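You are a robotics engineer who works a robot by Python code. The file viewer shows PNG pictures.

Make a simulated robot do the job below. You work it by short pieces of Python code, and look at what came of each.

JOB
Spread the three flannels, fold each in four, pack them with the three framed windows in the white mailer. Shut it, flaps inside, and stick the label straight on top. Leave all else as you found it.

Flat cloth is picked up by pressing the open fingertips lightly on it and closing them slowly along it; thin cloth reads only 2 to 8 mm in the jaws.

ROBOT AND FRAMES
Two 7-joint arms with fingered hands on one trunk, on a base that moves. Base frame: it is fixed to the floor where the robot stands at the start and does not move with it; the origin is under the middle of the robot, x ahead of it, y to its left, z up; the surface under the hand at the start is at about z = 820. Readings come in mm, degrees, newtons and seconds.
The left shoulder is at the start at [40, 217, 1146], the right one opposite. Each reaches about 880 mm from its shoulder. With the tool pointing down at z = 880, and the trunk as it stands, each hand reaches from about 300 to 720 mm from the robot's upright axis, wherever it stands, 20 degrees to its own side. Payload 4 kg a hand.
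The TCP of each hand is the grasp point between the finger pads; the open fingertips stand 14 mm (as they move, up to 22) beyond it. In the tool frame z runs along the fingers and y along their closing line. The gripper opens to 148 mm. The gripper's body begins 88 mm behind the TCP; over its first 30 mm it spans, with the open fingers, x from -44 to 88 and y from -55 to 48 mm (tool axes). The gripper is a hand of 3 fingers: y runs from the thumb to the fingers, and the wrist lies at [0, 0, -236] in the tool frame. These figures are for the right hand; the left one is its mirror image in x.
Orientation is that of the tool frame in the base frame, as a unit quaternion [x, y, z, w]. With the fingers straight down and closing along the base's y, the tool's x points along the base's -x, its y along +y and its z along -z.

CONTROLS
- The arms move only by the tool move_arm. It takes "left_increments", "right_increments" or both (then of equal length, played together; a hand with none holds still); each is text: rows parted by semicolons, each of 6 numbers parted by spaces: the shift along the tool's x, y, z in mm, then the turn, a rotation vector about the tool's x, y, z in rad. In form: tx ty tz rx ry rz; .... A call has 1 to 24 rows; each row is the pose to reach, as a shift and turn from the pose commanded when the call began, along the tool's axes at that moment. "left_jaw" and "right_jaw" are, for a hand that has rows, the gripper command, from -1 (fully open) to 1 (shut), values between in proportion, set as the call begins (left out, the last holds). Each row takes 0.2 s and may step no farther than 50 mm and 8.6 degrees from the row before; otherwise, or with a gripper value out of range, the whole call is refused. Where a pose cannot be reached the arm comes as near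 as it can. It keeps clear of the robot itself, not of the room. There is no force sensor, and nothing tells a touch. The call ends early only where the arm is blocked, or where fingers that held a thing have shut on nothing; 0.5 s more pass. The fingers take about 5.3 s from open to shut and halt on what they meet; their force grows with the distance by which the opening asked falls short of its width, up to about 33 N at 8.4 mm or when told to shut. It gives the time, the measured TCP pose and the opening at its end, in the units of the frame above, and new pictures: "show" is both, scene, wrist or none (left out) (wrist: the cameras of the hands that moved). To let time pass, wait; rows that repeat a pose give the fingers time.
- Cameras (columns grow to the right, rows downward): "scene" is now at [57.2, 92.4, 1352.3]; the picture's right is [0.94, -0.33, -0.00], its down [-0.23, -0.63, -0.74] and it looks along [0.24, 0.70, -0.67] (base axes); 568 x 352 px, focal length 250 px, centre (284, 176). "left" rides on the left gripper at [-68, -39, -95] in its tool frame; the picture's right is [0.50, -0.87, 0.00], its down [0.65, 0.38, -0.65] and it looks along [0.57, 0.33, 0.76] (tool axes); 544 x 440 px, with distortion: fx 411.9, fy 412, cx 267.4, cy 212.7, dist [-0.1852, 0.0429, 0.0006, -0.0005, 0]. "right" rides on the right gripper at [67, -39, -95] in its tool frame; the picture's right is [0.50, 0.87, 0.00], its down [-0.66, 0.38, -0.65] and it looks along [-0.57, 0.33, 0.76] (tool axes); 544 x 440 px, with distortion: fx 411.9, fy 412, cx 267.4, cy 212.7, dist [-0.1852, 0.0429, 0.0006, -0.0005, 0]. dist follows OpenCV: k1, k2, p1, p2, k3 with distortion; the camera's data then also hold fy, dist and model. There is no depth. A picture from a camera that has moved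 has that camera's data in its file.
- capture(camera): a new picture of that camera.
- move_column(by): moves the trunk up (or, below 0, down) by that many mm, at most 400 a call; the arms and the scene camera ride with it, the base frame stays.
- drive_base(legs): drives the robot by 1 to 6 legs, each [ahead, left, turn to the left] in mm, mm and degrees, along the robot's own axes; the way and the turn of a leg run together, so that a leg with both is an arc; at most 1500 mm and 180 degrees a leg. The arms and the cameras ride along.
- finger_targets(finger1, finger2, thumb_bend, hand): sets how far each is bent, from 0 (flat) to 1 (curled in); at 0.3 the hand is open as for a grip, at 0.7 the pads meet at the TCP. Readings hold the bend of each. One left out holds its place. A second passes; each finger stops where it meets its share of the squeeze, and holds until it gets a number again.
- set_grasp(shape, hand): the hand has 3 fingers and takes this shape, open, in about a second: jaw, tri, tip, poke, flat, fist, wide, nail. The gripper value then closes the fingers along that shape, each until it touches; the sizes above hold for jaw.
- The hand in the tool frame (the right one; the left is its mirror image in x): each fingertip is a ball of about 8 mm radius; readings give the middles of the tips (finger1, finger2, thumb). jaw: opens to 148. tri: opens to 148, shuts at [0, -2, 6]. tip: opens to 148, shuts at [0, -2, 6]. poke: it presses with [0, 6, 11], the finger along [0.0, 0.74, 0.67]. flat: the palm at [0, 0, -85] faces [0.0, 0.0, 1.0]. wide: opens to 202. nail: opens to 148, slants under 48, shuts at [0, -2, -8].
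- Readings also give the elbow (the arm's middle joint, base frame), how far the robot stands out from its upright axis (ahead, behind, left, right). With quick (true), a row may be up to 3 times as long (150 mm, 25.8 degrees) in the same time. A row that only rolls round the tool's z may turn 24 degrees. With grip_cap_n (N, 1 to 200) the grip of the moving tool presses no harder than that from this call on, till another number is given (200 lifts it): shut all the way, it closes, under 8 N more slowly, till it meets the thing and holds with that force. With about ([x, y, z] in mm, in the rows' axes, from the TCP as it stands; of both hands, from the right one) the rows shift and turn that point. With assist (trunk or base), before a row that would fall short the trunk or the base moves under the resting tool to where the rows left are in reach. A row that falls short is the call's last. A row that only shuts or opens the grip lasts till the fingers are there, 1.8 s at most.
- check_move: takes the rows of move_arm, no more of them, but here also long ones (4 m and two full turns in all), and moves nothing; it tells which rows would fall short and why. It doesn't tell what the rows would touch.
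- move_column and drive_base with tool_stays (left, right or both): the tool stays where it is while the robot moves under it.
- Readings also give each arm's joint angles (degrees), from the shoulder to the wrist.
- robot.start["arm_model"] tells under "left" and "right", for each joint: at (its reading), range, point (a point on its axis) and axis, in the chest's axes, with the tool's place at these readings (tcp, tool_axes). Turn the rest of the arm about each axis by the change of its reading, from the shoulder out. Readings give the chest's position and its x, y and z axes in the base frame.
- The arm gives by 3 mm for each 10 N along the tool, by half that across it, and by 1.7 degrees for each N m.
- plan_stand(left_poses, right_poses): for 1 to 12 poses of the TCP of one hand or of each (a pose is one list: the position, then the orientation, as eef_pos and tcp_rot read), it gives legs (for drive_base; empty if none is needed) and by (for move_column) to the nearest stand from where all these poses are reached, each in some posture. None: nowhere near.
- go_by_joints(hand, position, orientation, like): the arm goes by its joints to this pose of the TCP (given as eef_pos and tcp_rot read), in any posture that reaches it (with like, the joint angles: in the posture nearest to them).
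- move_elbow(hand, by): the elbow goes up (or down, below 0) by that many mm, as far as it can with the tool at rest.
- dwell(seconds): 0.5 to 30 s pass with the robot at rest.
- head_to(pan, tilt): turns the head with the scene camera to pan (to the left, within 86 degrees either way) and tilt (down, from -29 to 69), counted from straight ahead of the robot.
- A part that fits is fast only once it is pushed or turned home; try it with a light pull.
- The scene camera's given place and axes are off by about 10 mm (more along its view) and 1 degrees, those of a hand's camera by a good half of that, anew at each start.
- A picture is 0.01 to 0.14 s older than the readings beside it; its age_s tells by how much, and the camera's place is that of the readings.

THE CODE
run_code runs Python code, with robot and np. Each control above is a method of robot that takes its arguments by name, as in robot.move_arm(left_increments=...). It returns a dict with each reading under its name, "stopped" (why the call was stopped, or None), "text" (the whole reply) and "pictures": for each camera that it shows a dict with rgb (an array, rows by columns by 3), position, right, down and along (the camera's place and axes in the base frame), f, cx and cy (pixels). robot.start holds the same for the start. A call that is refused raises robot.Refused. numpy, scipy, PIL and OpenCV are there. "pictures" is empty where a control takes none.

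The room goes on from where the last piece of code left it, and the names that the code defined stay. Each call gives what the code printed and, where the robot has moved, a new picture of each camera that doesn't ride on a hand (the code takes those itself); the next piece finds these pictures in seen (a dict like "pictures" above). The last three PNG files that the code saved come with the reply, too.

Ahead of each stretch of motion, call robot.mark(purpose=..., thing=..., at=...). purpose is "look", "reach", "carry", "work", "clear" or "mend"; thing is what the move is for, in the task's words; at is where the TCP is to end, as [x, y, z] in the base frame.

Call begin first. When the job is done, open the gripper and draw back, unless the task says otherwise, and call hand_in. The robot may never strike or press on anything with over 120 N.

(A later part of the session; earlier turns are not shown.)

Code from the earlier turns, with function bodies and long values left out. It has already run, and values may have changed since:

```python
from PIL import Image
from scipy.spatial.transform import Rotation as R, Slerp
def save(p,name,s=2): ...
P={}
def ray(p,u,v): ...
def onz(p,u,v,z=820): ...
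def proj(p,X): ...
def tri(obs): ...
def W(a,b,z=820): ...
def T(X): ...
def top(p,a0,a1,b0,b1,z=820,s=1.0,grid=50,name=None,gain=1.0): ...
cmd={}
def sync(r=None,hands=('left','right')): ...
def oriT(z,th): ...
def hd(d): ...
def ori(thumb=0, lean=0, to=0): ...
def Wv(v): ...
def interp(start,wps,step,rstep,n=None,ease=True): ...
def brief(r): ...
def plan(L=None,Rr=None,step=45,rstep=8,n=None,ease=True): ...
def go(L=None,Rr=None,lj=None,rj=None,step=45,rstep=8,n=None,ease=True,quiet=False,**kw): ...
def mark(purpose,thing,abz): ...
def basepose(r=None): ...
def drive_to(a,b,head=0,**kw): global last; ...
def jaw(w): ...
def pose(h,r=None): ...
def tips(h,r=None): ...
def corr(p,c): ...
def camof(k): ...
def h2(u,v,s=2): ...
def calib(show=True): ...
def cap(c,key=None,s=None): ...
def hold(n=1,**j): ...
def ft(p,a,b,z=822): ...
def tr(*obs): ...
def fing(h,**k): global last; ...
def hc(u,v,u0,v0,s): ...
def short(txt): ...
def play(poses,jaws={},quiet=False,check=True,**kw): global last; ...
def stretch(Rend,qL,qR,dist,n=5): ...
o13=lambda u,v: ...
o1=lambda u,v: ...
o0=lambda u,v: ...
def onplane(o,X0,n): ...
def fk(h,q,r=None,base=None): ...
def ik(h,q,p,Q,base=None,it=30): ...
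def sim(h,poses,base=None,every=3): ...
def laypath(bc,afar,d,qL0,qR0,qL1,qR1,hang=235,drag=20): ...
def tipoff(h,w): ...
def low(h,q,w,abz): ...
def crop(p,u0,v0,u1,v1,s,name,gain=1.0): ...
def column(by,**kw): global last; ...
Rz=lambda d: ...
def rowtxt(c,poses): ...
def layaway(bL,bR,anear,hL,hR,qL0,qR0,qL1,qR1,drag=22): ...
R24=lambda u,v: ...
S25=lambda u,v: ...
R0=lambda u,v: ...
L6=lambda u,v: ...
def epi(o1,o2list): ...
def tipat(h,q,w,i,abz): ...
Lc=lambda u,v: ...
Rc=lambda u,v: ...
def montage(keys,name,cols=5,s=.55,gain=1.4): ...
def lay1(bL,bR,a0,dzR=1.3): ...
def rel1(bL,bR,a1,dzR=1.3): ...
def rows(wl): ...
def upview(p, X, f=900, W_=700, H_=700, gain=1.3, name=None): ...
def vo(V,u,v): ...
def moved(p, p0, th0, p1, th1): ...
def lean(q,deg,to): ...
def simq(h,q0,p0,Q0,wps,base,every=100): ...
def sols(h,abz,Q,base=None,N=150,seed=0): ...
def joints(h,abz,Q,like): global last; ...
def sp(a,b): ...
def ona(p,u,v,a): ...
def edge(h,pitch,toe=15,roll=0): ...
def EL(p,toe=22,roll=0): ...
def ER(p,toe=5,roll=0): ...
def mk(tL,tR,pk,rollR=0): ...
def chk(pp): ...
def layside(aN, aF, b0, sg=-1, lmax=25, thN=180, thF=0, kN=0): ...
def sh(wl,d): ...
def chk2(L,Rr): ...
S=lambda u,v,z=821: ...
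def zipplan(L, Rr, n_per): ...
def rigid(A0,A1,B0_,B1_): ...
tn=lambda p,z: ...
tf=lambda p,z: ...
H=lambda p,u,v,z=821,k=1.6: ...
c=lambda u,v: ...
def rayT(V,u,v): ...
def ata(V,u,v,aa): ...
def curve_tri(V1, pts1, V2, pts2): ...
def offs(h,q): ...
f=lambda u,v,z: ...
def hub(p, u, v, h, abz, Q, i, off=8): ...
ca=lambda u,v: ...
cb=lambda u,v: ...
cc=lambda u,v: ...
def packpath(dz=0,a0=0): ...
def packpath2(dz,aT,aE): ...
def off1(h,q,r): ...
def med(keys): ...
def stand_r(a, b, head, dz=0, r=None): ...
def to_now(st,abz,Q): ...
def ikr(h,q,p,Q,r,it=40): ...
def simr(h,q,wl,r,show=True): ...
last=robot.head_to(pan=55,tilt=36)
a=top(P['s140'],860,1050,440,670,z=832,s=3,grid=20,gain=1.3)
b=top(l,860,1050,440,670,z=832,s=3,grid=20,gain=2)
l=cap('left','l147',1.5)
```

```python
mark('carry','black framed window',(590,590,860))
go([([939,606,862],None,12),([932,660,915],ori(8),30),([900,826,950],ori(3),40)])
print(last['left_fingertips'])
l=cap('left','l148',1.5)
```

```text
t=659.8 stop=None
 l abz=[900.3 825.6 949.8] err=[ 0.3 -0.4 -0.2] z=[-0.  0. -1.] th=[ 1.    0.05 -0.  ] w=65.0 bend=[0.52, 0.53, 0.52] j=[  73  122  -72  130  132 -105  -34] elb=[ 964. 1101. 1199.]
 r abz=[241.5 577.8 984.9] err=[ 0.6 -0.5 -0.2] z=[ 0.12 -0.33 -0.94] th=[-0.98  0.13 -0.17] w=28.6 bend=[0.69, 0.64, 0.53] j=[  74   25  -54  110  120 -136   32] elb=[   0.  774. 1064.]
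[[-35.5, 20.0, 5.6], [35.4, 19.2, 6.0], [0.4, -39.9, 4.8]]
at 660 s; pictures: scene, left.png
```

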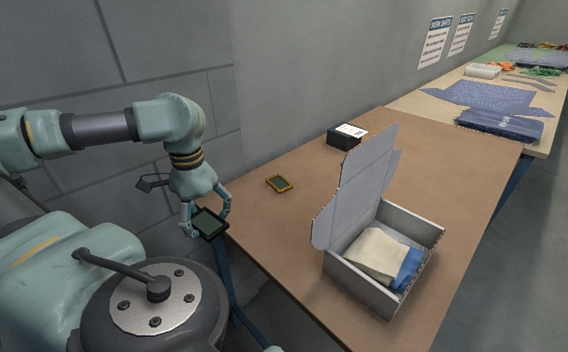

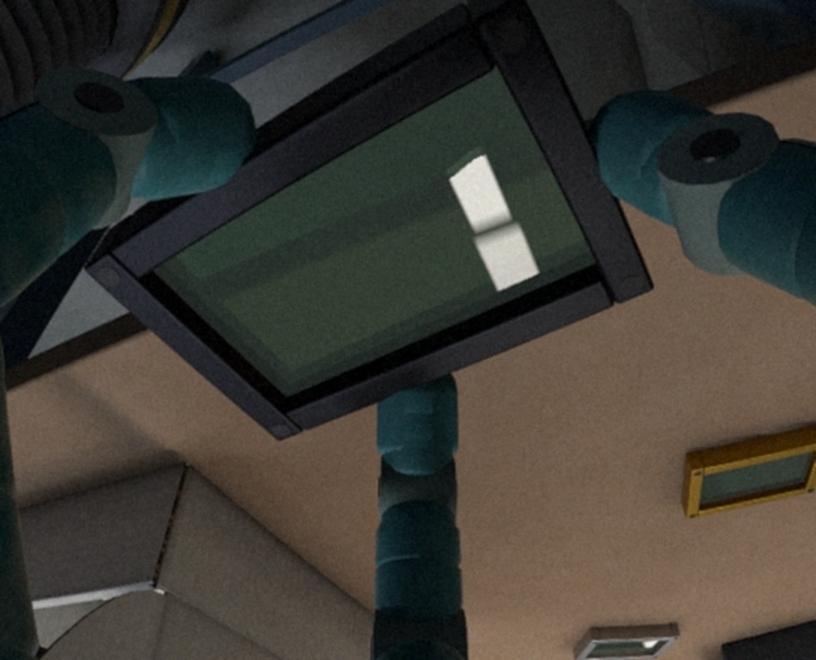

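```python
drive_to(75,1100,head=-100)
p=cap('scene','s141')
a=top(P['s140'],480,690,400,700,z=843,s=2.2,grid=20,gain=1.2); b=top(P['r147'],480,690,400,700,z=843,s=2.2,grid=20,gain=1.3)
Image.fromarray(np.hstack([a,b])).save('t.png')
```

```text
t=662.7 stop=None
 l abz=[562.3 845.8 949.4] err=[0. 0. 0.] z=[-0.  0. -1.] th=[ 1.    0.05 -0.  ] w=64.7 bend=[0.52, 0.52, 0.53] j=[  73  122  -72  130  132 -105  -34] elb=[ 625. 1120. 1199.]
 r abz=[-96.6 598.5 985.1] err=[0. 0. 0.] z=[ 0.12 -0.33 -0.94] th=[-0.98  0.13 -0.18] w=28.6 bend=[0.69, 0.64, 0.53] j=[  74   25  -54  110  120 -136   32] elb=[-338.  794. 1064.]
(array([  70.69779745, 1099.43781154]), -100.2) [570.0, 280.0, 610.0, 420.0]
at 663 s; pictures: scene, t.png
```

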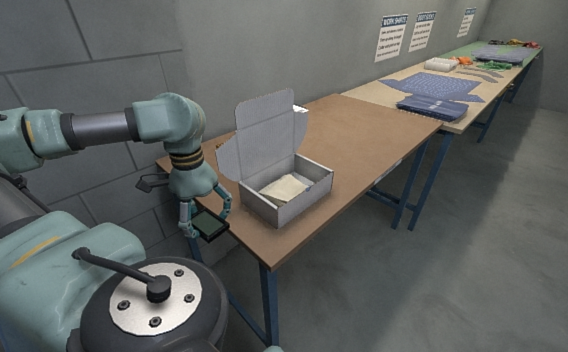

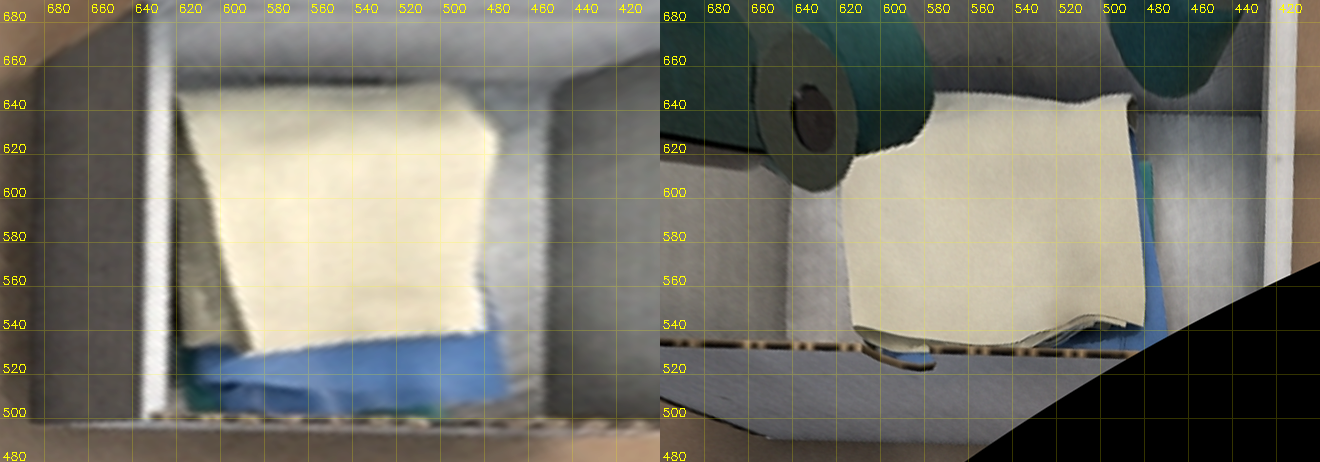

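```python
qP=ori(1,5,0)
wl=[([560,680,950],ori(1,3,0)),([570,540,940],qP),([580,508,895],qP,25)]
simr('left',last['left_joint angles'],wl+[([586,507,856],qP)],last)
go(wl)
l=cap('left','l149',1.5); p=cap('scene','s142'); crop(p,180,70,360,240,5,'c.png',1.25);
```

```text
l [560. 680. 950.] q [  65   92  -58  106  132 -121  -23] e0 sh [ 277. 1024. 1140.] elb [ 634.  943. 1151.] wr [ 548.  680. 1185.]
l [570. 540. 940.] q [  72   68  -54   72  123 -135  -29] e0 sh [ 277. 1024. 1140.] elb [ 572.  810. 1106.] wr [ 549.  540. 1175.]
l [580. 508. 895.] q [  68   61  -50   60  111 -128  -41] e0 sh [ 277. 1024. 1140.] elb [ 547.  783. 1083.] wr [ 559.  508. 1130.]
l [586. 507. 856.] q [  63   60  -49   57  105 -120  -47] e0 sh [ 277. 1024. 1140.] elb [ 544.  784. 1066.] wr [ 565.  507. 1091.]
t=665.5 stop=None
 l abz=[579.8 507.8 895.3] err=[-0.2 -0.2  0.3] z=[ 0.09  0.   -1.  ] th=[1.   0.02 0.09] w=64.7 bend=[0.52, 0.52, 0.53] j=[  67   62  -49   63  112 -129  -39] elb=[ 552.  788. 1083.]
 r abz=[-97.4 598.4 985. ] err=[-0.7 -0.1 -0.1] z=[ 0.12 -0.33 -0.94] th=[-0.98  0.14 -0.18] w=28.6 bend=[0.69, 0.64, 0.53] j=[  74   25  -54  110  120 -136   33] elb=[-339.  795. 1065.]
at 666 s; pictures: scene, left.png, c.png
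```

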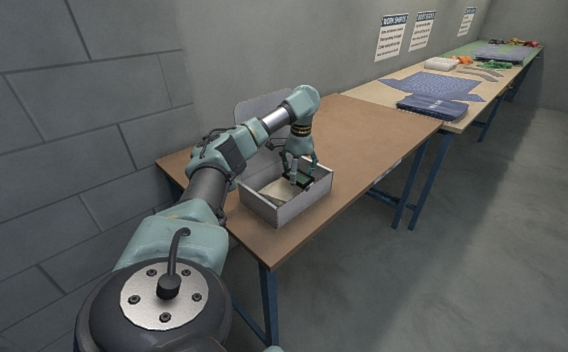

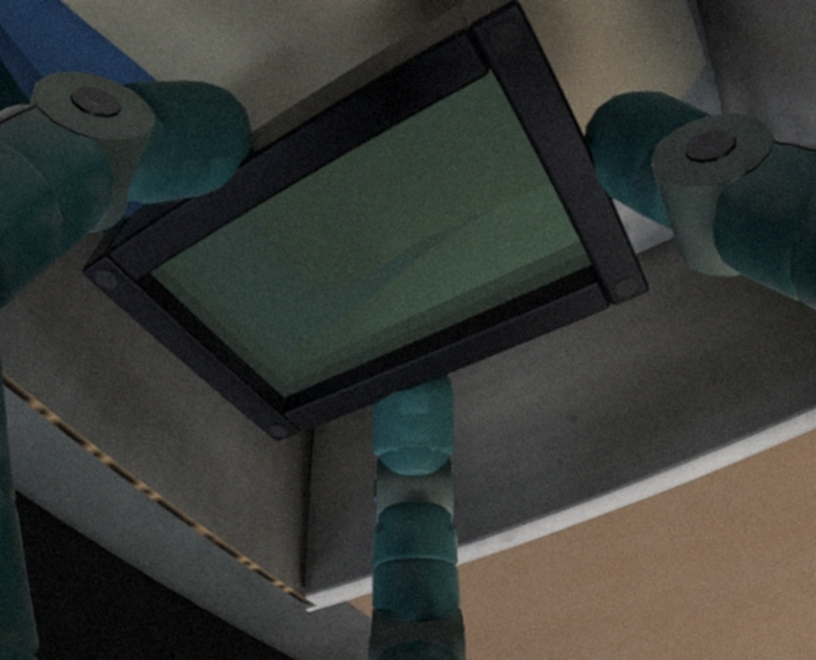

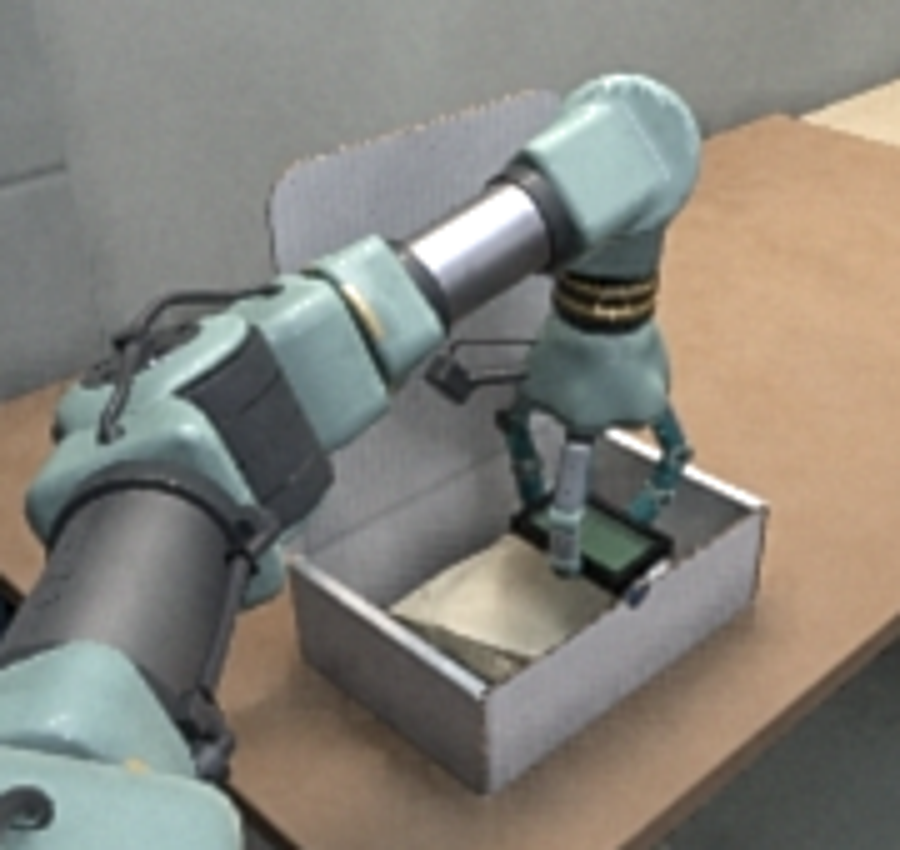

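```python
go([([586,508,866],None,14),([586,508,855],None,6)])
l=cap('left','l150')
mark('clear','black framed window',(565,508,940))
hold(1,lj=jaw(80))
l2=cap('left','l151')
Image.fromarray(np.hstack([crop(l,0,0,544,440,1.3,None,1.6),crop(l2,0,0,544,440,1.3,None,1.6)])).save('c.png')
```

```text
t=667.1 stop=None
 l abz=[585.3 507.7 856.2] err=[-0.7 -0.3  1.2] z=[ 0.09 -0.   -1.  ] th=[1.   0.02 0.09] w=62.9 bend=[0.52, 0.53, 0.53] j=[  63   62  -50   61  107 -120  -45] elb=[ 553.  791. 1070.]
 r abz=[-97.4 598.4 985. ] err=[-0.7 -0.1 -0.1] z=[ 0.12 -0.33 -0.94] th=[-0.98  0.14 -0.18] w=28.6 bend=[0.69, 0.64, 0.53] j=[  74   25  -54  110  120 -136   33] elb=[-339.  795. 1065.]
t=668.4 stop=None
 l abz=[586.1 507.8 855.1] err=[ 0.1 -0.2  0.1] z=[ 0.09  0.   -1.  ] th=[1.   0.02 0.09] w=80.6 bend=[0.48, 0.48, 0.48] j=[  63   62  -50   61  107 -120  -46] elb=[ 552.  791. 1070.]
 r abz=[-97.3 598.4 985. ] err=[-0.6 -0.2 -0.1] z=[ 0.12 -0.33 -0.94] th=[-0.98  0.14 -0.18] w=28.6 bend=[0.69, 0.64, 0.53] j=[  74   25  -54  110  120 -136   33] elb=[-339.  795. 1065.]
at 669 s; pictures: scene, c.png
```

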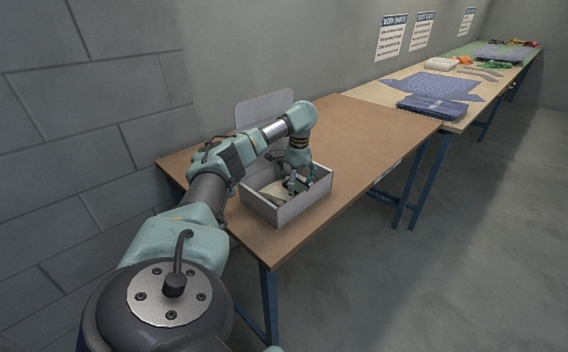

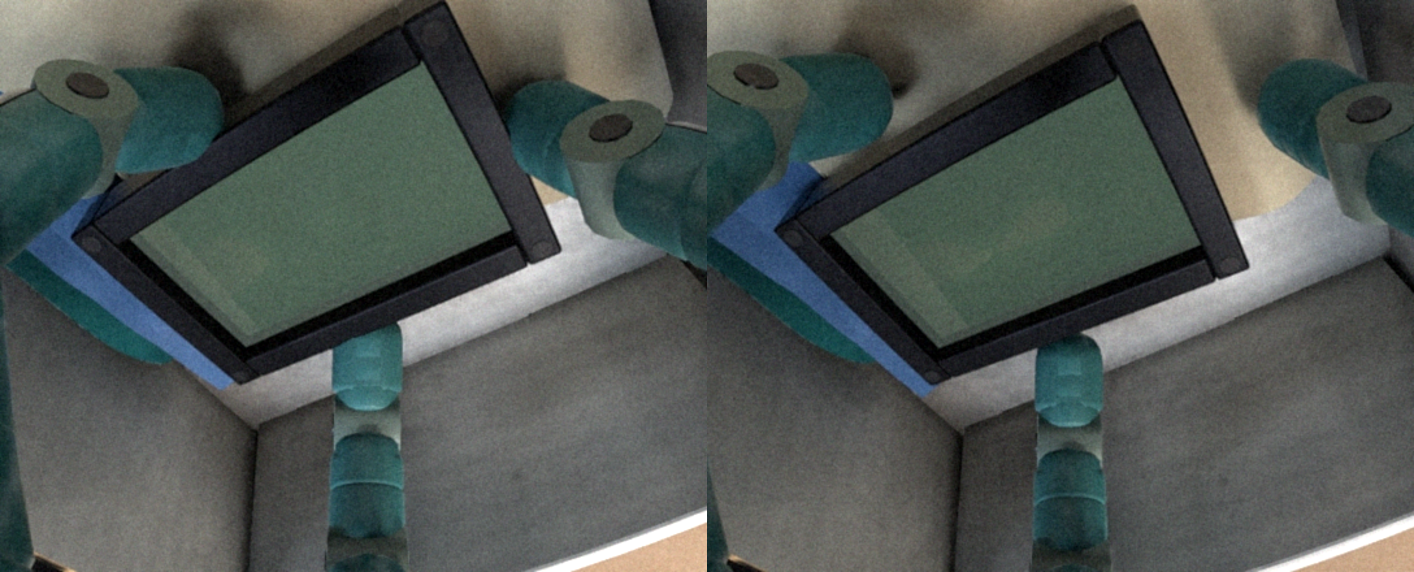

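```python
go([([583,508,880],None,14),([568,530,935],None,28)])
cap('left','l152',1.5)
mark('reach','gold framed window',(991,497.5,836))
go([([560,690,950],ori(0,2,0)),([560,843,950],ori(-5))],lj=jaw(99))
drive_to(432,1072,head=-100)
p=cap('scene','s143'); crop(p,240,110,460,330,4.5,'c.png',1.25);
```

```text
t=670.0 stop=None
 l abz=[567.8 529.5 935.2] err=[-0.2 -0.5  0.2] z=[ 0.09  0.   -1.  ] th=[1.   0.02 0.09] w=80.6 bend=[0.48, 0.48, 0.48] j=[  72   67  -54   72  122 -135  -29] elb=[ 570.  805. 1106.]
 r abz=[-97.4 598.2 984.9] err=[-0.7 -0.3 -0.2] z=[ 0.12 -0.33 -0.94] th=[-0.98  0.14 -0.18] w=28.6 bend=[0.69, 0.64, 0.53] j=[  74   25  -54  110  120 -136   33] elb=[-339.  795. 1065.]
t=672.2 stop=None
 l abz=[559.  842.6 949.6] err=[-1.  -0.4 -0.4] z=[ 0. -0. -1.] th=[ 1.   -0.09 -0.  ] w=96.5 bend=[0.44, 0.44, 0.45] j=[  71  122  -71  130  131 -103  -43] elb=[ 625. 1117. 1203.]
 r abz=[-97.2 598.1 984.6] err=[-0.5 -0.4 -0.5] z=[ 0.12 -0.33 -0.94] th=[-0.98  0.14 -0.18] w=28.6 bend=[0.69, 0.64, 0.53] j=[  74   25  -54  110  120 -136   32] elb=[-338.  794. 1064.]
t=675.4 stop=None
 l abz=[924.7 812.7 950.5] err=[0. 0. 0.] z=[ 0.  0. -1.] th=[ 1.   -0.09  0.  ] w=96.5 bend=[0.44, 0.44, 0.45] j=[  71  122  -71  130  132 -104  -42] elb=[ 991. 1086. 1204.]
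 r abz=[268.1 568.1 985.1] err=[0. 0. 0.] z=[ 0.12 -0.33 -0.94] th=[-0.98  0.14 -0.18] w=28.6 bend=[0.69, 0.64, 0.53] j=[  74   25  -54  110  120 -136   32] elb=[  28.  764. 1064.]
(array([ 440.07750784, 1068.50191722]), -100.2) [570.0, 280.0, 610.0, 420.0]
at 675 s; pictures: scene, left.png, c.png
```

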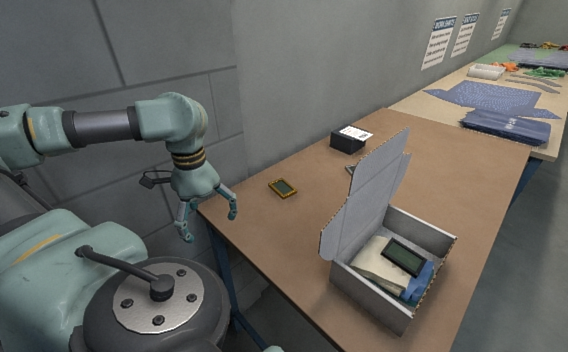

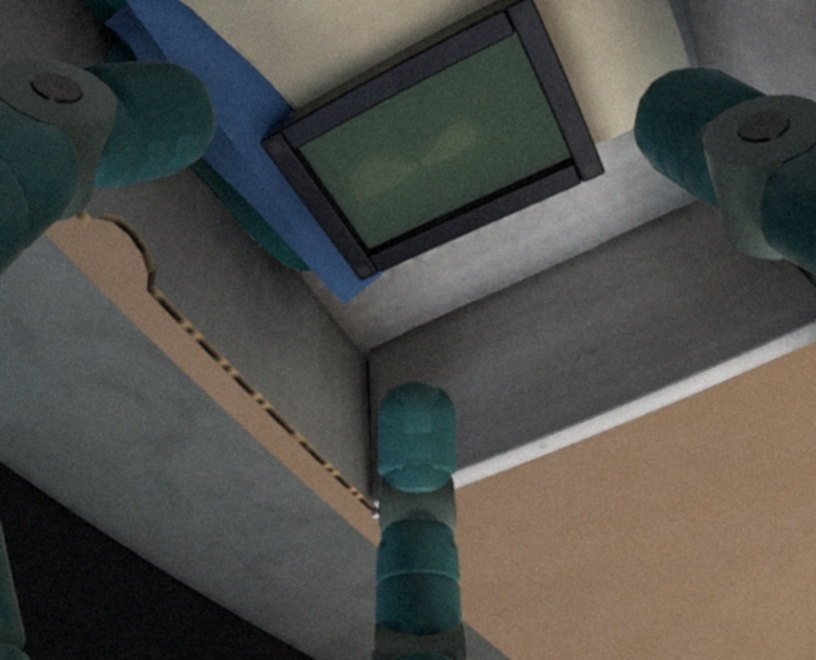

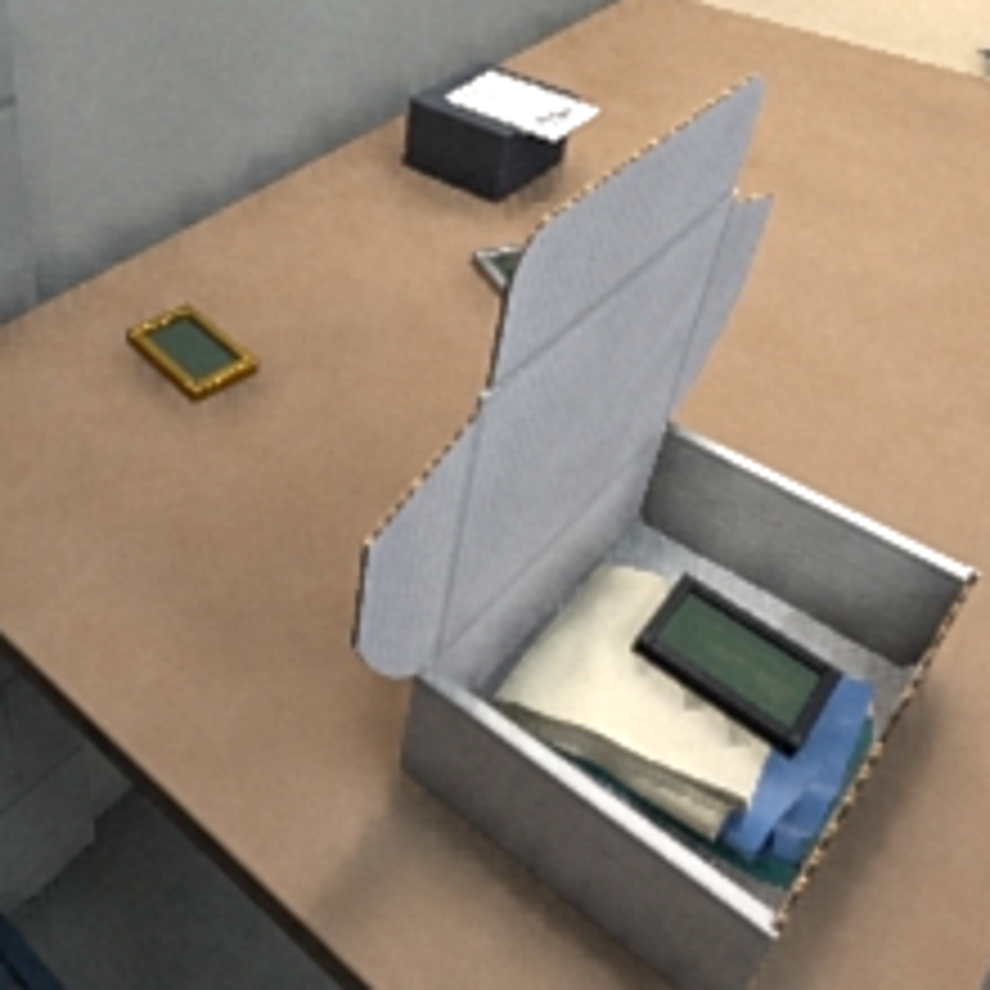

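```python
wl=[([905,720,940],ori(-7)),([950,580,915],ori(-10)),([991,498,885],ori(-10.3),35)]
simr('left',last['left_joint angles'],[([915,765,945],ori(-6))]+wl[:1]+[([928,650,930],ori(-8))]+wl[1:]+[([991,498,836],ori(-10.3))],last)
go(wl)
l=cap('left','l153',1.5)
top(l,900,1060,420,580,z=832,s=4,grid=10,gain=1.5,name='t.png');
```

```text
l [915. 765. 945.] q [  68  112  -68  125  131 -105  -39] e0 sh [ 642.  994. 1140.] elb [1003. 1030. 1193.] wr [ 915.  765. 1181.]
l [905. 720. 940.] q [  66  104  -64  120  131 -108  -35] e0 sh [ 642.  994. 1140.] elb [1006.  980. 1178.] wr [ 905.  720. 1176.]
l [928. 650. 930.] q [  65   94  -62  104  130 -113  -39] e0 sh [ 642.  994. 1140.] elb [1001.  919. 1152.] wr [ 928.  650. 1166.]
l [950. 580. 915.] q [  67   82  -61   86  126 -118  -48] e0 sh [ 642.  994. 1140.] elb [ 981.  856. 1124.] wr [ 950.  580. 1151.]
l [991. 498. 885.] q [  71   66  -58   51  115 -119  -67] e0 sh [ 642.  994. 1140.] elb [ 929.  769. 1098.] wr [ 991.  498. 1121.]
l [991. 498. 836.] q [  65   64  -57   50  111 -110  -73] e0 sh [ 642.  994. 1140.] elb [ 925.  769. 1078.] wr [ 991.  498. 1072.]
t=678.0 stop=None
 l abz=[991.9 497.6 884.7] err=[ 0.9 -0.4 -0.3] z=[-0.  0. -1.] th=[ 0.98 -0.18 -0.  ] w=96.5 bend=[0.44, 0.44, 0.45] j=[  69   67  -56   54  116 -120  -65] elb=[ 935.  775. 1097.]
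 r abz=[268.7 568.4 985.2] err=[0.7 0.3 0.1] z=[ 0.12 -0.33 -0.94] th=[-0.98  0.14 -0.18] w=28.6 bend=[0.69, 0.64, 0.53] j=[  74   25  -54  110  120 -136   33] elb=[  27.  764. 1065.]
at 678 s; pictures: scene, left.png, t.png
```

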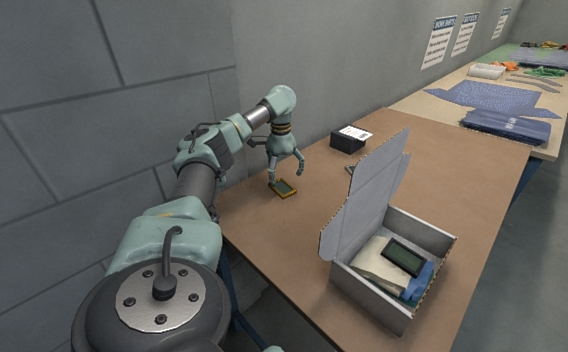

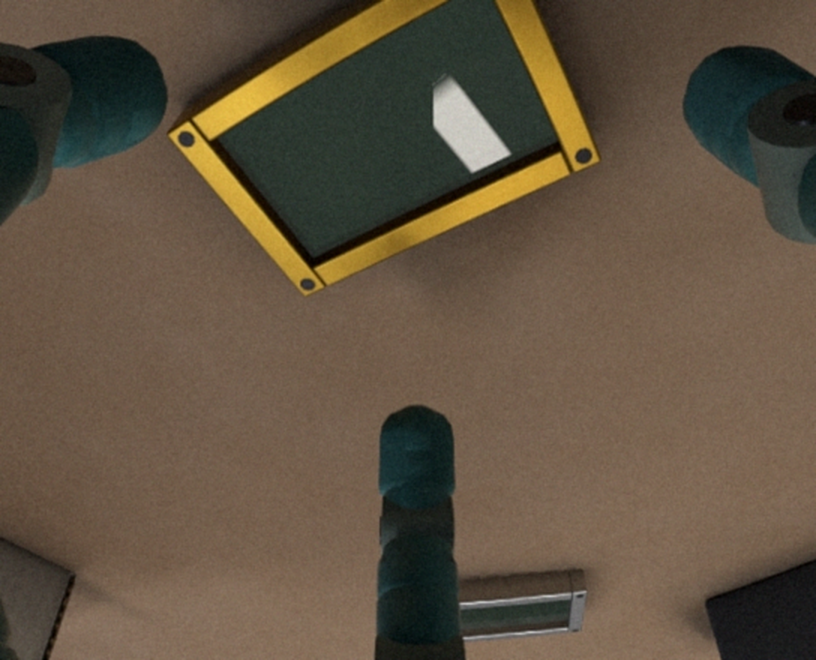

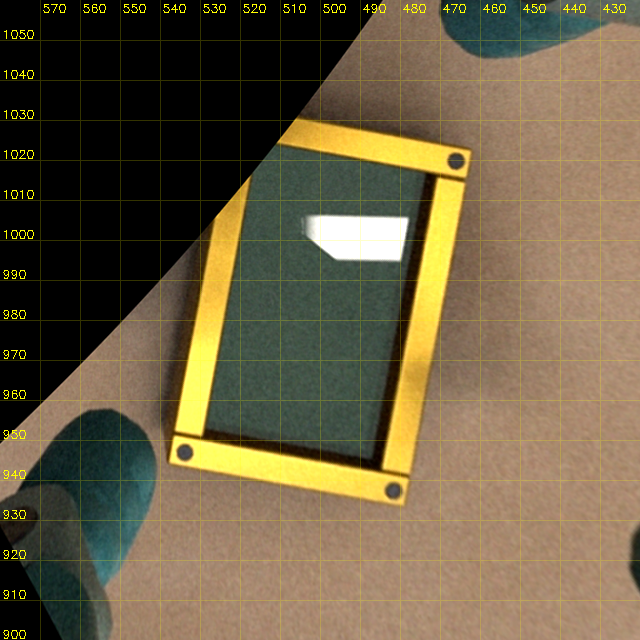

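```python
go([([993.5,498.1,850],ori(-10.5),20),([993.5,498.1,836],None,9)])
hold(1,lj=jaw(40),grip_cap_n=10)
print(last['left_fingertips'])
if 58<last['left_gripper_width']<72:
    mark('carry','gold framed window',(586,587,858))
    go([([992,500,862],None,12),([950,580,915],ori(-8),32),([905,720,940],ori(-4)),([920,815,950],ori(0))])
    print(last['left_fingertips'])
l=cap('left','l154',1.5)
```

```text
t=679.3 stop=None
 l abz=[993.7 497.3 835.7] err=[ 0.2 -0.8 -0.3] z=[-0.  0. -1.] th=[ 0.98 -0.18 -0.  ] w=96.5 bend=[0.44, 0.44, 0.45] j=[  63   66  -55   52  111 -111  -71] elb=[ 931.  774. 1077.]
 r abz=[268.8 568.  985.1] err=[ 0.7 -0.1  0. ] z=[ 0.12 -0.33 -0.94] th=[-0.98  0.14 -0.18] w=28.6 bend=[0.69, 0.64, 0.53] j=[  74   25  -54  110  120 -136   33] elb=[  27.  764. 1065.]
t=681.2 stop=None
 l abz=[993.8 497.2 835.4] err=[ 0.3 -0.9 -0.6] z=[ 0.  0. -1.] th=[ 0.98 -0.18  0.  ] w=63.7 bend=[0.51, 0.54, 0.53] j=[  63   66  -55   52  111 -111  -71] elb=[ 931.  774. 1077.]
 r abz=[268.7 568.  985. ] err=[ 0.7 -0.2 -0.1] z=[ 0.12 -0.33 -0.94] th=[-0.98  0.14 -0.18] w=28.6 bend=[0.69, 0.64, 0.53] j=[  74   25  -54  110  120 -136   33] elb=[  27.  764. 1065.]
[[-37.2, 20.1, 5.4], [33.8, 17.7, 5.2], [0.2, -37.8, 5.3]]
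t=684.2 stop=None
 l abz=[919.7 814.4 950. ] err=[-0.3 -0.6  0. ] z=[-0.  0. -1.] th=[ 1. -0. -0.] w=63.4 bend=[0.51, 0.54, 0.53] j=[  69  122  -70  131  131 -102  -38] elb=[ 990. 1087. 1209.]
 r abz=[268.8 567.6 984.8] err=[ 0.7 -0.6 -0.3] z=[ 0.12 -0.33 -0.94] th=[-0.98  0.14 -0.18] w=28.6 bend=[0.69, 0.64, 0.53] j=[  74   25  -54  110  120 -136   32] elb=[  28.  763. 1064.]
[[-37.0, 21.1, 6.1], [34.2, 19.3, 5.1], [0.1, -37.2, 5.3]]
at 684 s; pictures: scene, left.png
```

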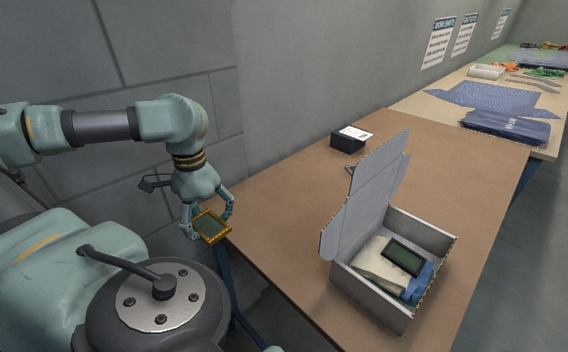

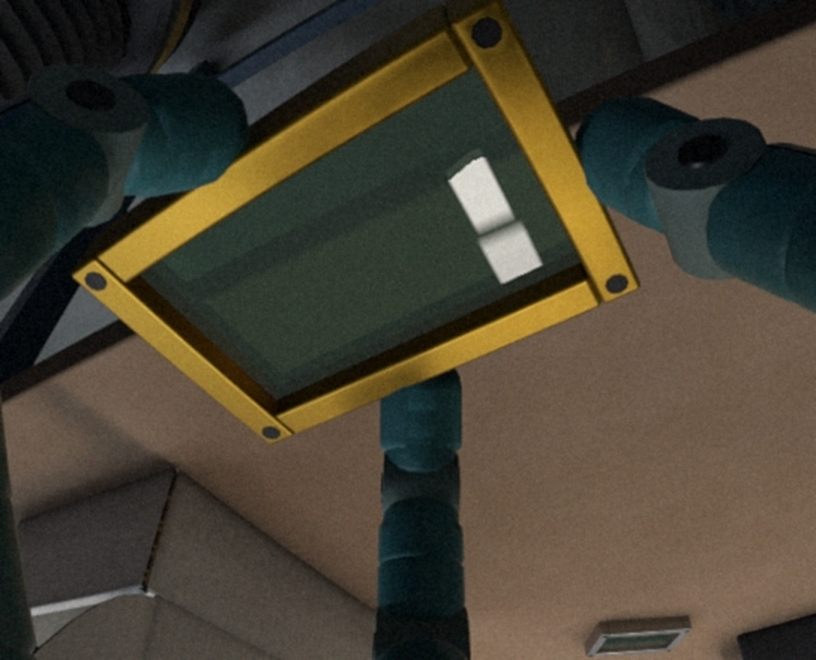

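```python
drive_to(75,1095,head=-100)
FS=(170,480,12); S_f=stand_r(*FS)
pre=to_now(S_f,[700,170,960],ori(-30)); print(pre[0])
qP=ori(1,5,0)
wl=[([560,700,950],ori(1,3,0)),([570,605,935],qP),([581,589,895],qP,25)]
simr('right',last['right_joint angles'],[pre],last)
go(wl,[pre],rj=jaw(99))
l=cap('left','l155',1.5); p=cap('scene','s144'); crop(p,180,70,360,240,5,'c.png',1.25)
top(l,480,680,440,660,z=850,s=4,grid=10,gain=1.6,name='t.png');
```

```text
t=686.7 stop=None
 l abz=[551.4 841.9 948.9] err=[0. 0. 0.] z=[-0.  0. -1.] th=[ 1. -0. -0.] w=62.7 bend=[0.51, 0.53, 0.54] j=[  70  122  -70  131  131 -102  -38] elb=[ 619. 1114. 1209.]
 r abz=[-100.4  596.8  985.5] err=[0. 0. 0.] z=[ 0.12 -0.33 -0.94] th=[-0.98  0.14 -0.17] w=28.6 bend=[0.69, 0.64, 0.53] j=[  74   25  -54  110  120 -136   32] elb=[-343.  793. 1064.]
(array([  65.49054742, 1099.80461819]), -100.5) [570.0, 280.0, 610.0, 420.0]
[-423.73432681  728.78033     960.        ]
r [-424.  729.  960.] q [  63   60  -40  100  153 -161  -34] e0 sh [-152. 1099. 1140.] elb [-488.  971. 1072.] wr [-424.  729. 1196.]
t=689.9 stop=None
 l abz=[578.8 588.8 895.9] err=[-2.2 -0.2  0.9] z=[ 0.09 -0.   -1.  ] th=[1.   0.02 0.09] w=62.9 bend=[0.51, 0.53, 0.54] j=[  59   79  -52   86  120 -120  -33] elb=[ 604.  868. 1106.]
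 r abz=[-426.7  729.5  958.4] err=[-3.   0.8 -1.6] z=[ 0. -0. -1.] th=[-0.8  -0.61 -0.  ] w=98.0 bend=[0.44, 0.43, 0.44] j=[  74   66  -58  101  141 -139  -51] elb=[-502.  989. 1108.]
at 690 s; pictures: scene, left.png, c.png, t.png
```

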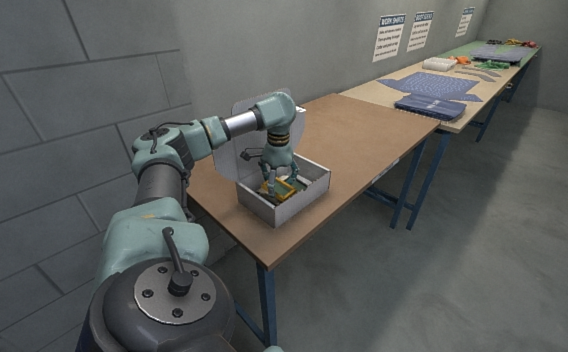

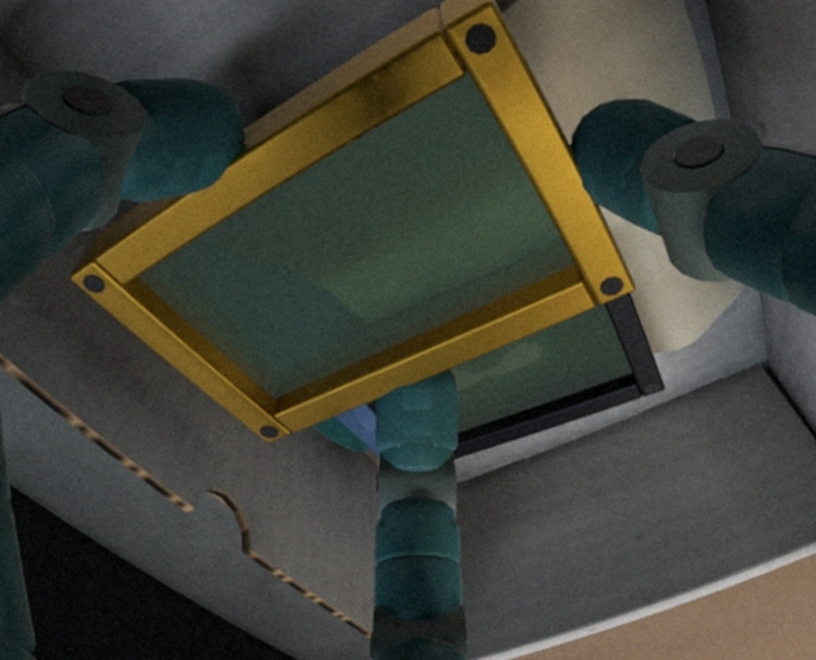

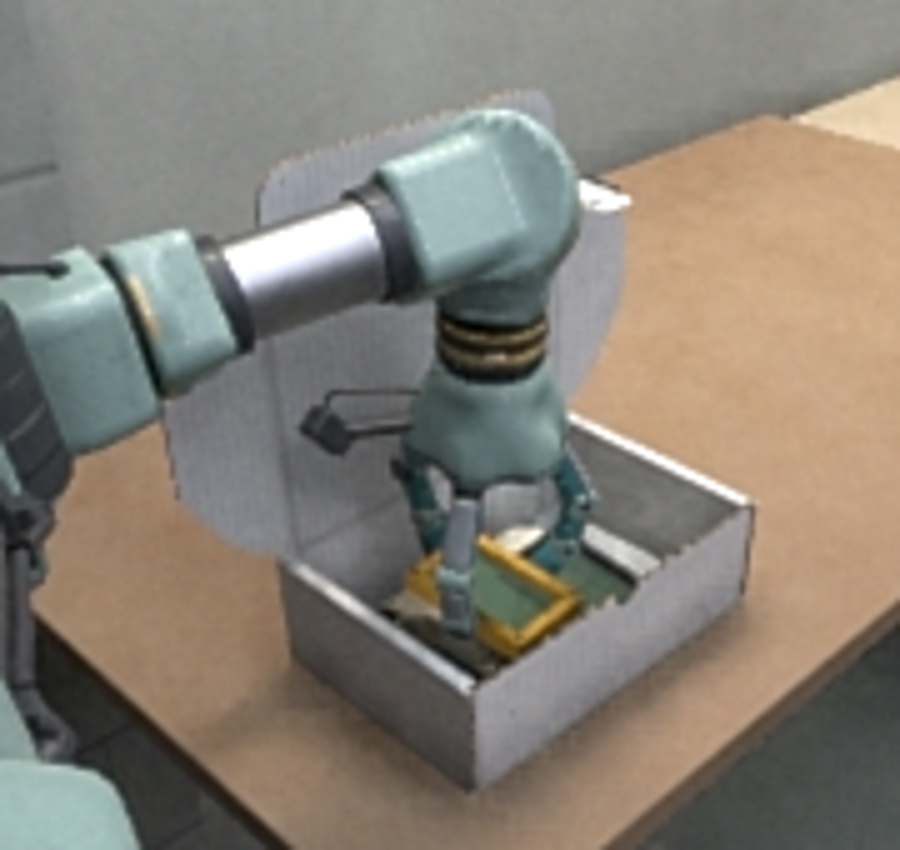

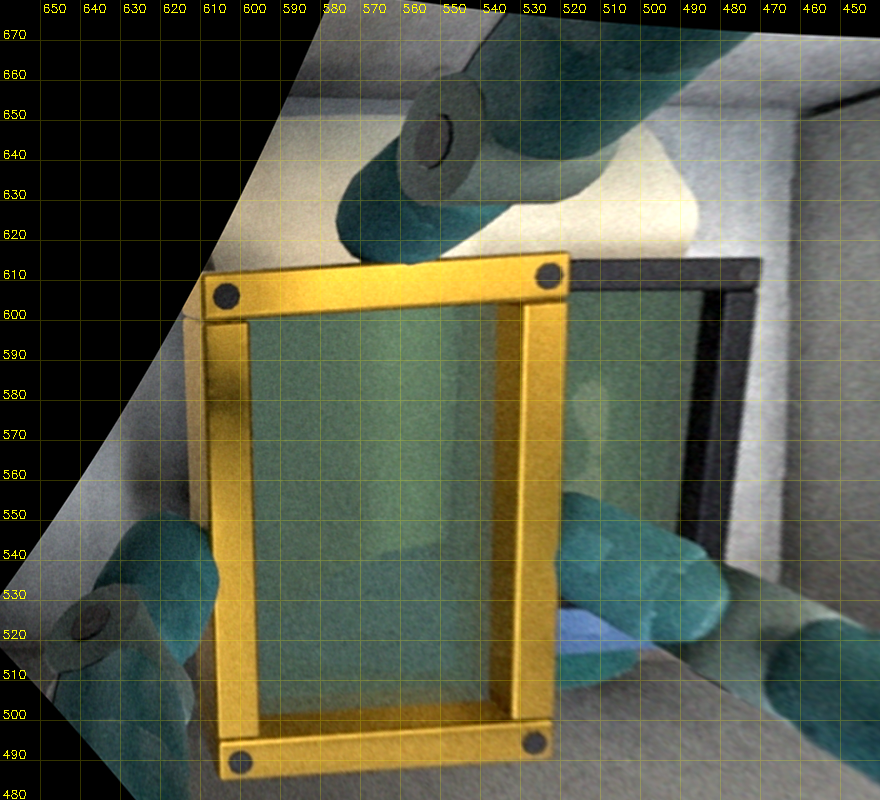

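```python
go([([588,586,868],None,14),([588,586,856],None,6)])
l=cap('left','l156')
mark('clear','gold framed window',(560,600,945))
hold(1,lj=jaw(75))
l2=cap('left','l157')
Image.fromarray(np.hstack([crop(l,0,0,544,440,1.3,None,1.6),crop(l2,0,0,544,440,1.3,None,1.6)])).save('c.png')
```

```text
t=691.7 stop=None
 l abz=[586.2 585.8 856.7] err=[-1.8 -0.2  0.7] z=[ 0.09 -0.   -1.  ] th=[1.   0.02 0.09] w=62.7 bend=[0.51, 0.53, 0.54] j=[  53   78  -52   84  114 -112  -39] elb=[ 602.  866. 1094.]
 r abz=[-426.8  729.7  958.3] err=[-3.1  0.9 -1.7] z=[ 0. -0. -1.] th=[-0.8  -0.61 -0.  ] w=98.0 bend=[0.44, 0.43, 0.44] j=[  74   66  -58  101  141 -139  -51] elb=[-502.  989. 1108.]
t=693.1 stop=None
 l abz=[586.5 585.9 857. ] err=[-1.5 -0.1  1. ] z=[ 0.09 -0.   -1.  ] th=[1.   0.02 0.09] w=74.6 bend=[0.49, 0.5, 0.5] j=[  53   78  -52   84  114 -112  -39] elb=[ 602.  867. 1095.]
 r abz=[-426.8  729.7  958.3] err=[-3.1  0.9 -1.7] z=[ 0.01  0.   -1.  ] th=[-0.8  -0.61 -0.  ] w=98.0 bend=[0.44, 0.43, 0.44] j=[  74   66  -58  101  141 -139  -51] elb=[-502.  989. 1108.]
at 693 s; pictures: scene, c.png
```

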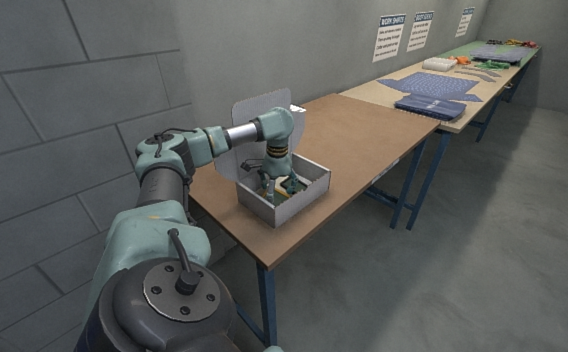

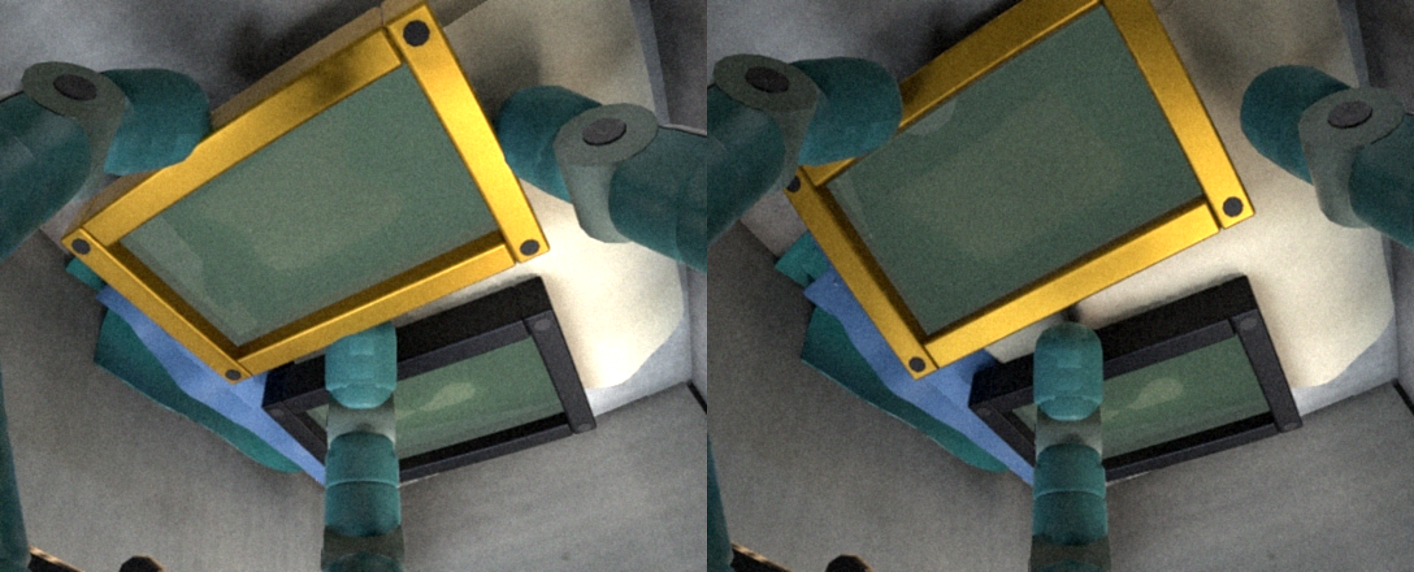

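```python
go([([584,586,882],None,14),([566,600,940],None,28)])
l=cap('left','l158',1.5)
top(l,480,680,440,660,z=846,s=4,grid=10,gain=1.6,name='t.png')
park=to_now(S_f,[500,810,1000],ori(95,10,-60)); print(park[0])
# swept path of both hands and elbows for the drive
def sweep(a,b,head,pts):
    (a0,b0),h0=basepose(); dth=np.radians(head-h0); c=np.array([a-a0,b-b0])
    Rm=lambda t:np.array([[np.cos(t),-np.sin(t)],[np.sin(t),np.cos(t)]])
    Vf=lambda t:np.array([[np.sin(t),-(1-np.cos(t))],[1-np.cos(t),np.sin(t)]])/dth
    d=np.linalg.solve(Vf(dth),c)
    for s in np.linspace(0,1,7):
        B=np.array([a0,b0])+Vf(dth*s)@d
        print('base',B.round(),[ (B+Rm(dth*s)@(np.array(p[:2])-[a0,b0])).round().tolist() for p in pts])
sweep(*FS,[park[0],T(last['right_eef_pos']),T(last['right_elbow'])])
```

```text
t=694.8 stop=None
 l abz=[564.2 599.6 941.4] err=[-1.8 -0.4  1.4] z=[ 0.09 -0.   -1.  ] th=[1.   0.02 0.09] w=74.1 bend=[0.5, 0.5, 0.5] j=[  65   80  -53   91  129 -131  -23] elb=[ 606.  870. 1119.]
 r abz=[-427.   729.7  958.3] err=[-3.3  0.9 -1.7] z=[ 0.01  0.   -1.  ] th=[-0.8  -0.61 -0.  ] w=98.0 bend=[0.44, 0.43, 0.44] j=[  74   66  -58  101  141 -139  -51] elb=[-502.  989. 1108.]
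[ 244.08526047  668.63883978 1000.        ]
base [  65. 1100.] [[244.0, 669.0], [-427.0, 730.0], [-502.0, 989.0]]
base [  -9. 1002.] [[299.0, 651.0], [-356.0, 493.0], [-511.0, 714.0]]
base [-49. 885.] [[356.0, 652.0], [-214.0, 292.0], [-431.0, 452.0]]
base [-48. 762.] [[410.0, 671.0], [-14.0, 147.0], [-271.0, 229.0]]
base [ -8. 645.] [[455.0, 707.0], [222.0, 74.0], [-47.0, 69.0]]
base [ 67. 548.] [[486.0, 755.0], [469.0, 81.0], [216.0, -10.0]]
base [170. 480.] [[500.0, 810.0], [700.0, 167.0], [490.0, -1.0]]
at 695 s; pictures: scene, left.png, t.png
```

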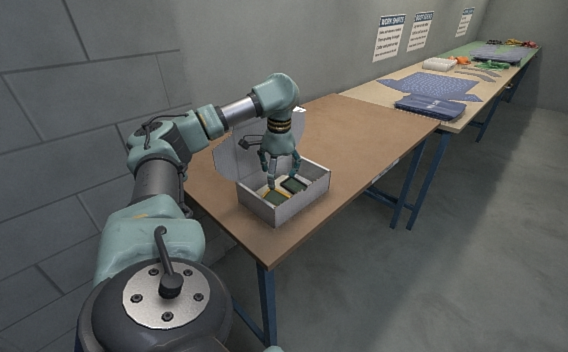

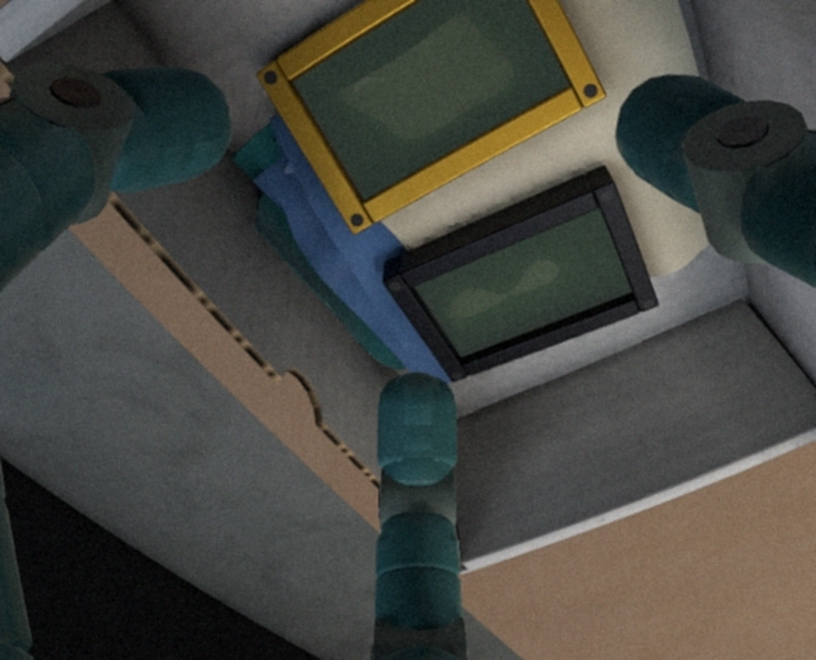

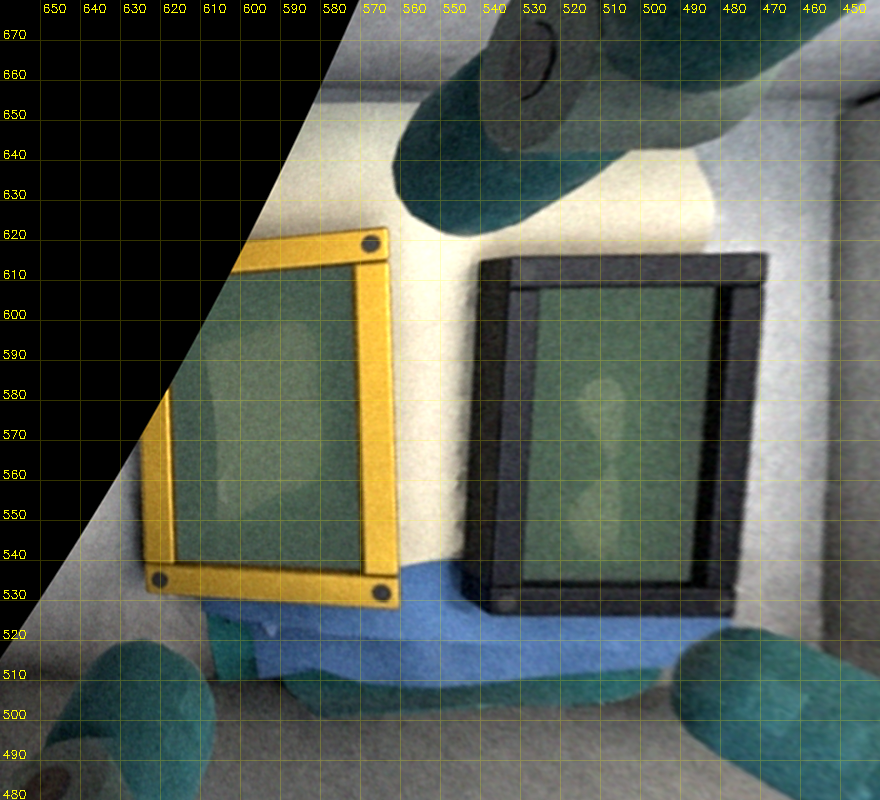

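```python
s_=Slerp([0,1],R.concatenate([cmd['left'][1],park[1]]))
go([([470,640,985],s_(.35)),park])
mark('reach','silver framed window',(857,237,836))
drive_to(160,485,head=12)
last=robot.head_to(pan=-24,tilt=45)
p=cap('scene','s145',2); cap('right','r148',1.5)
```

```text
t=697.8 stop=None
 l abz=[242.6 668.6 998.8] err=[-1.5 -0.  -1.2] z=[-0.17 -0.02 -0.99] th=[ 0.94 -0.3  -0.15] w=74.1 bend=[0.5, 0.5, 0.5] j=[  81   58  -58  126  148 -129   18] elb=[ 526.  757. 1122.]
 r abz=[-427.1  729.4  957.6] err=[-3.3  0.6 -2.4] z=[ 0.01 -0.   -1.  ] th=[-0.8  -0.61 -0.01] w=98.0 bend=[0.44, 0.43, 0.44] j=[  74   66  -58  101  141 -139  -51] elb=[-502.  989. 1108.]
t=703.0 stop=None
 l abz=[492.8 814.8 999.5] err=[0. 0. 0.] z=[ 0.08 -0.15 -0.99] th=[-0.08  0.99 -0.15] w=74.1 bend=[0.5, 0.5, 0.5] j=[  81   58  -58  126  148 -129   18] elb=[ 304. 1044. 1122.]
 r abz=[691.9 172.5 958.3] err=[0. 0. 0.] z=[ 0.    0.01 -1.  ] th=[ 0.86 -0.5  -0.  ] w=98.0 bend=[0.44, 0.43, 0.44] j=[  74   66  -58  102  141 -139  -51] elb=[ 482.    4. 1108.]
(array([166.79161422, 487.24753198]), 12.099999999999998) [520.0, 280.0, 590.0, 610.0]
at 705 s; pictures: scene, scene.png, right.png
```

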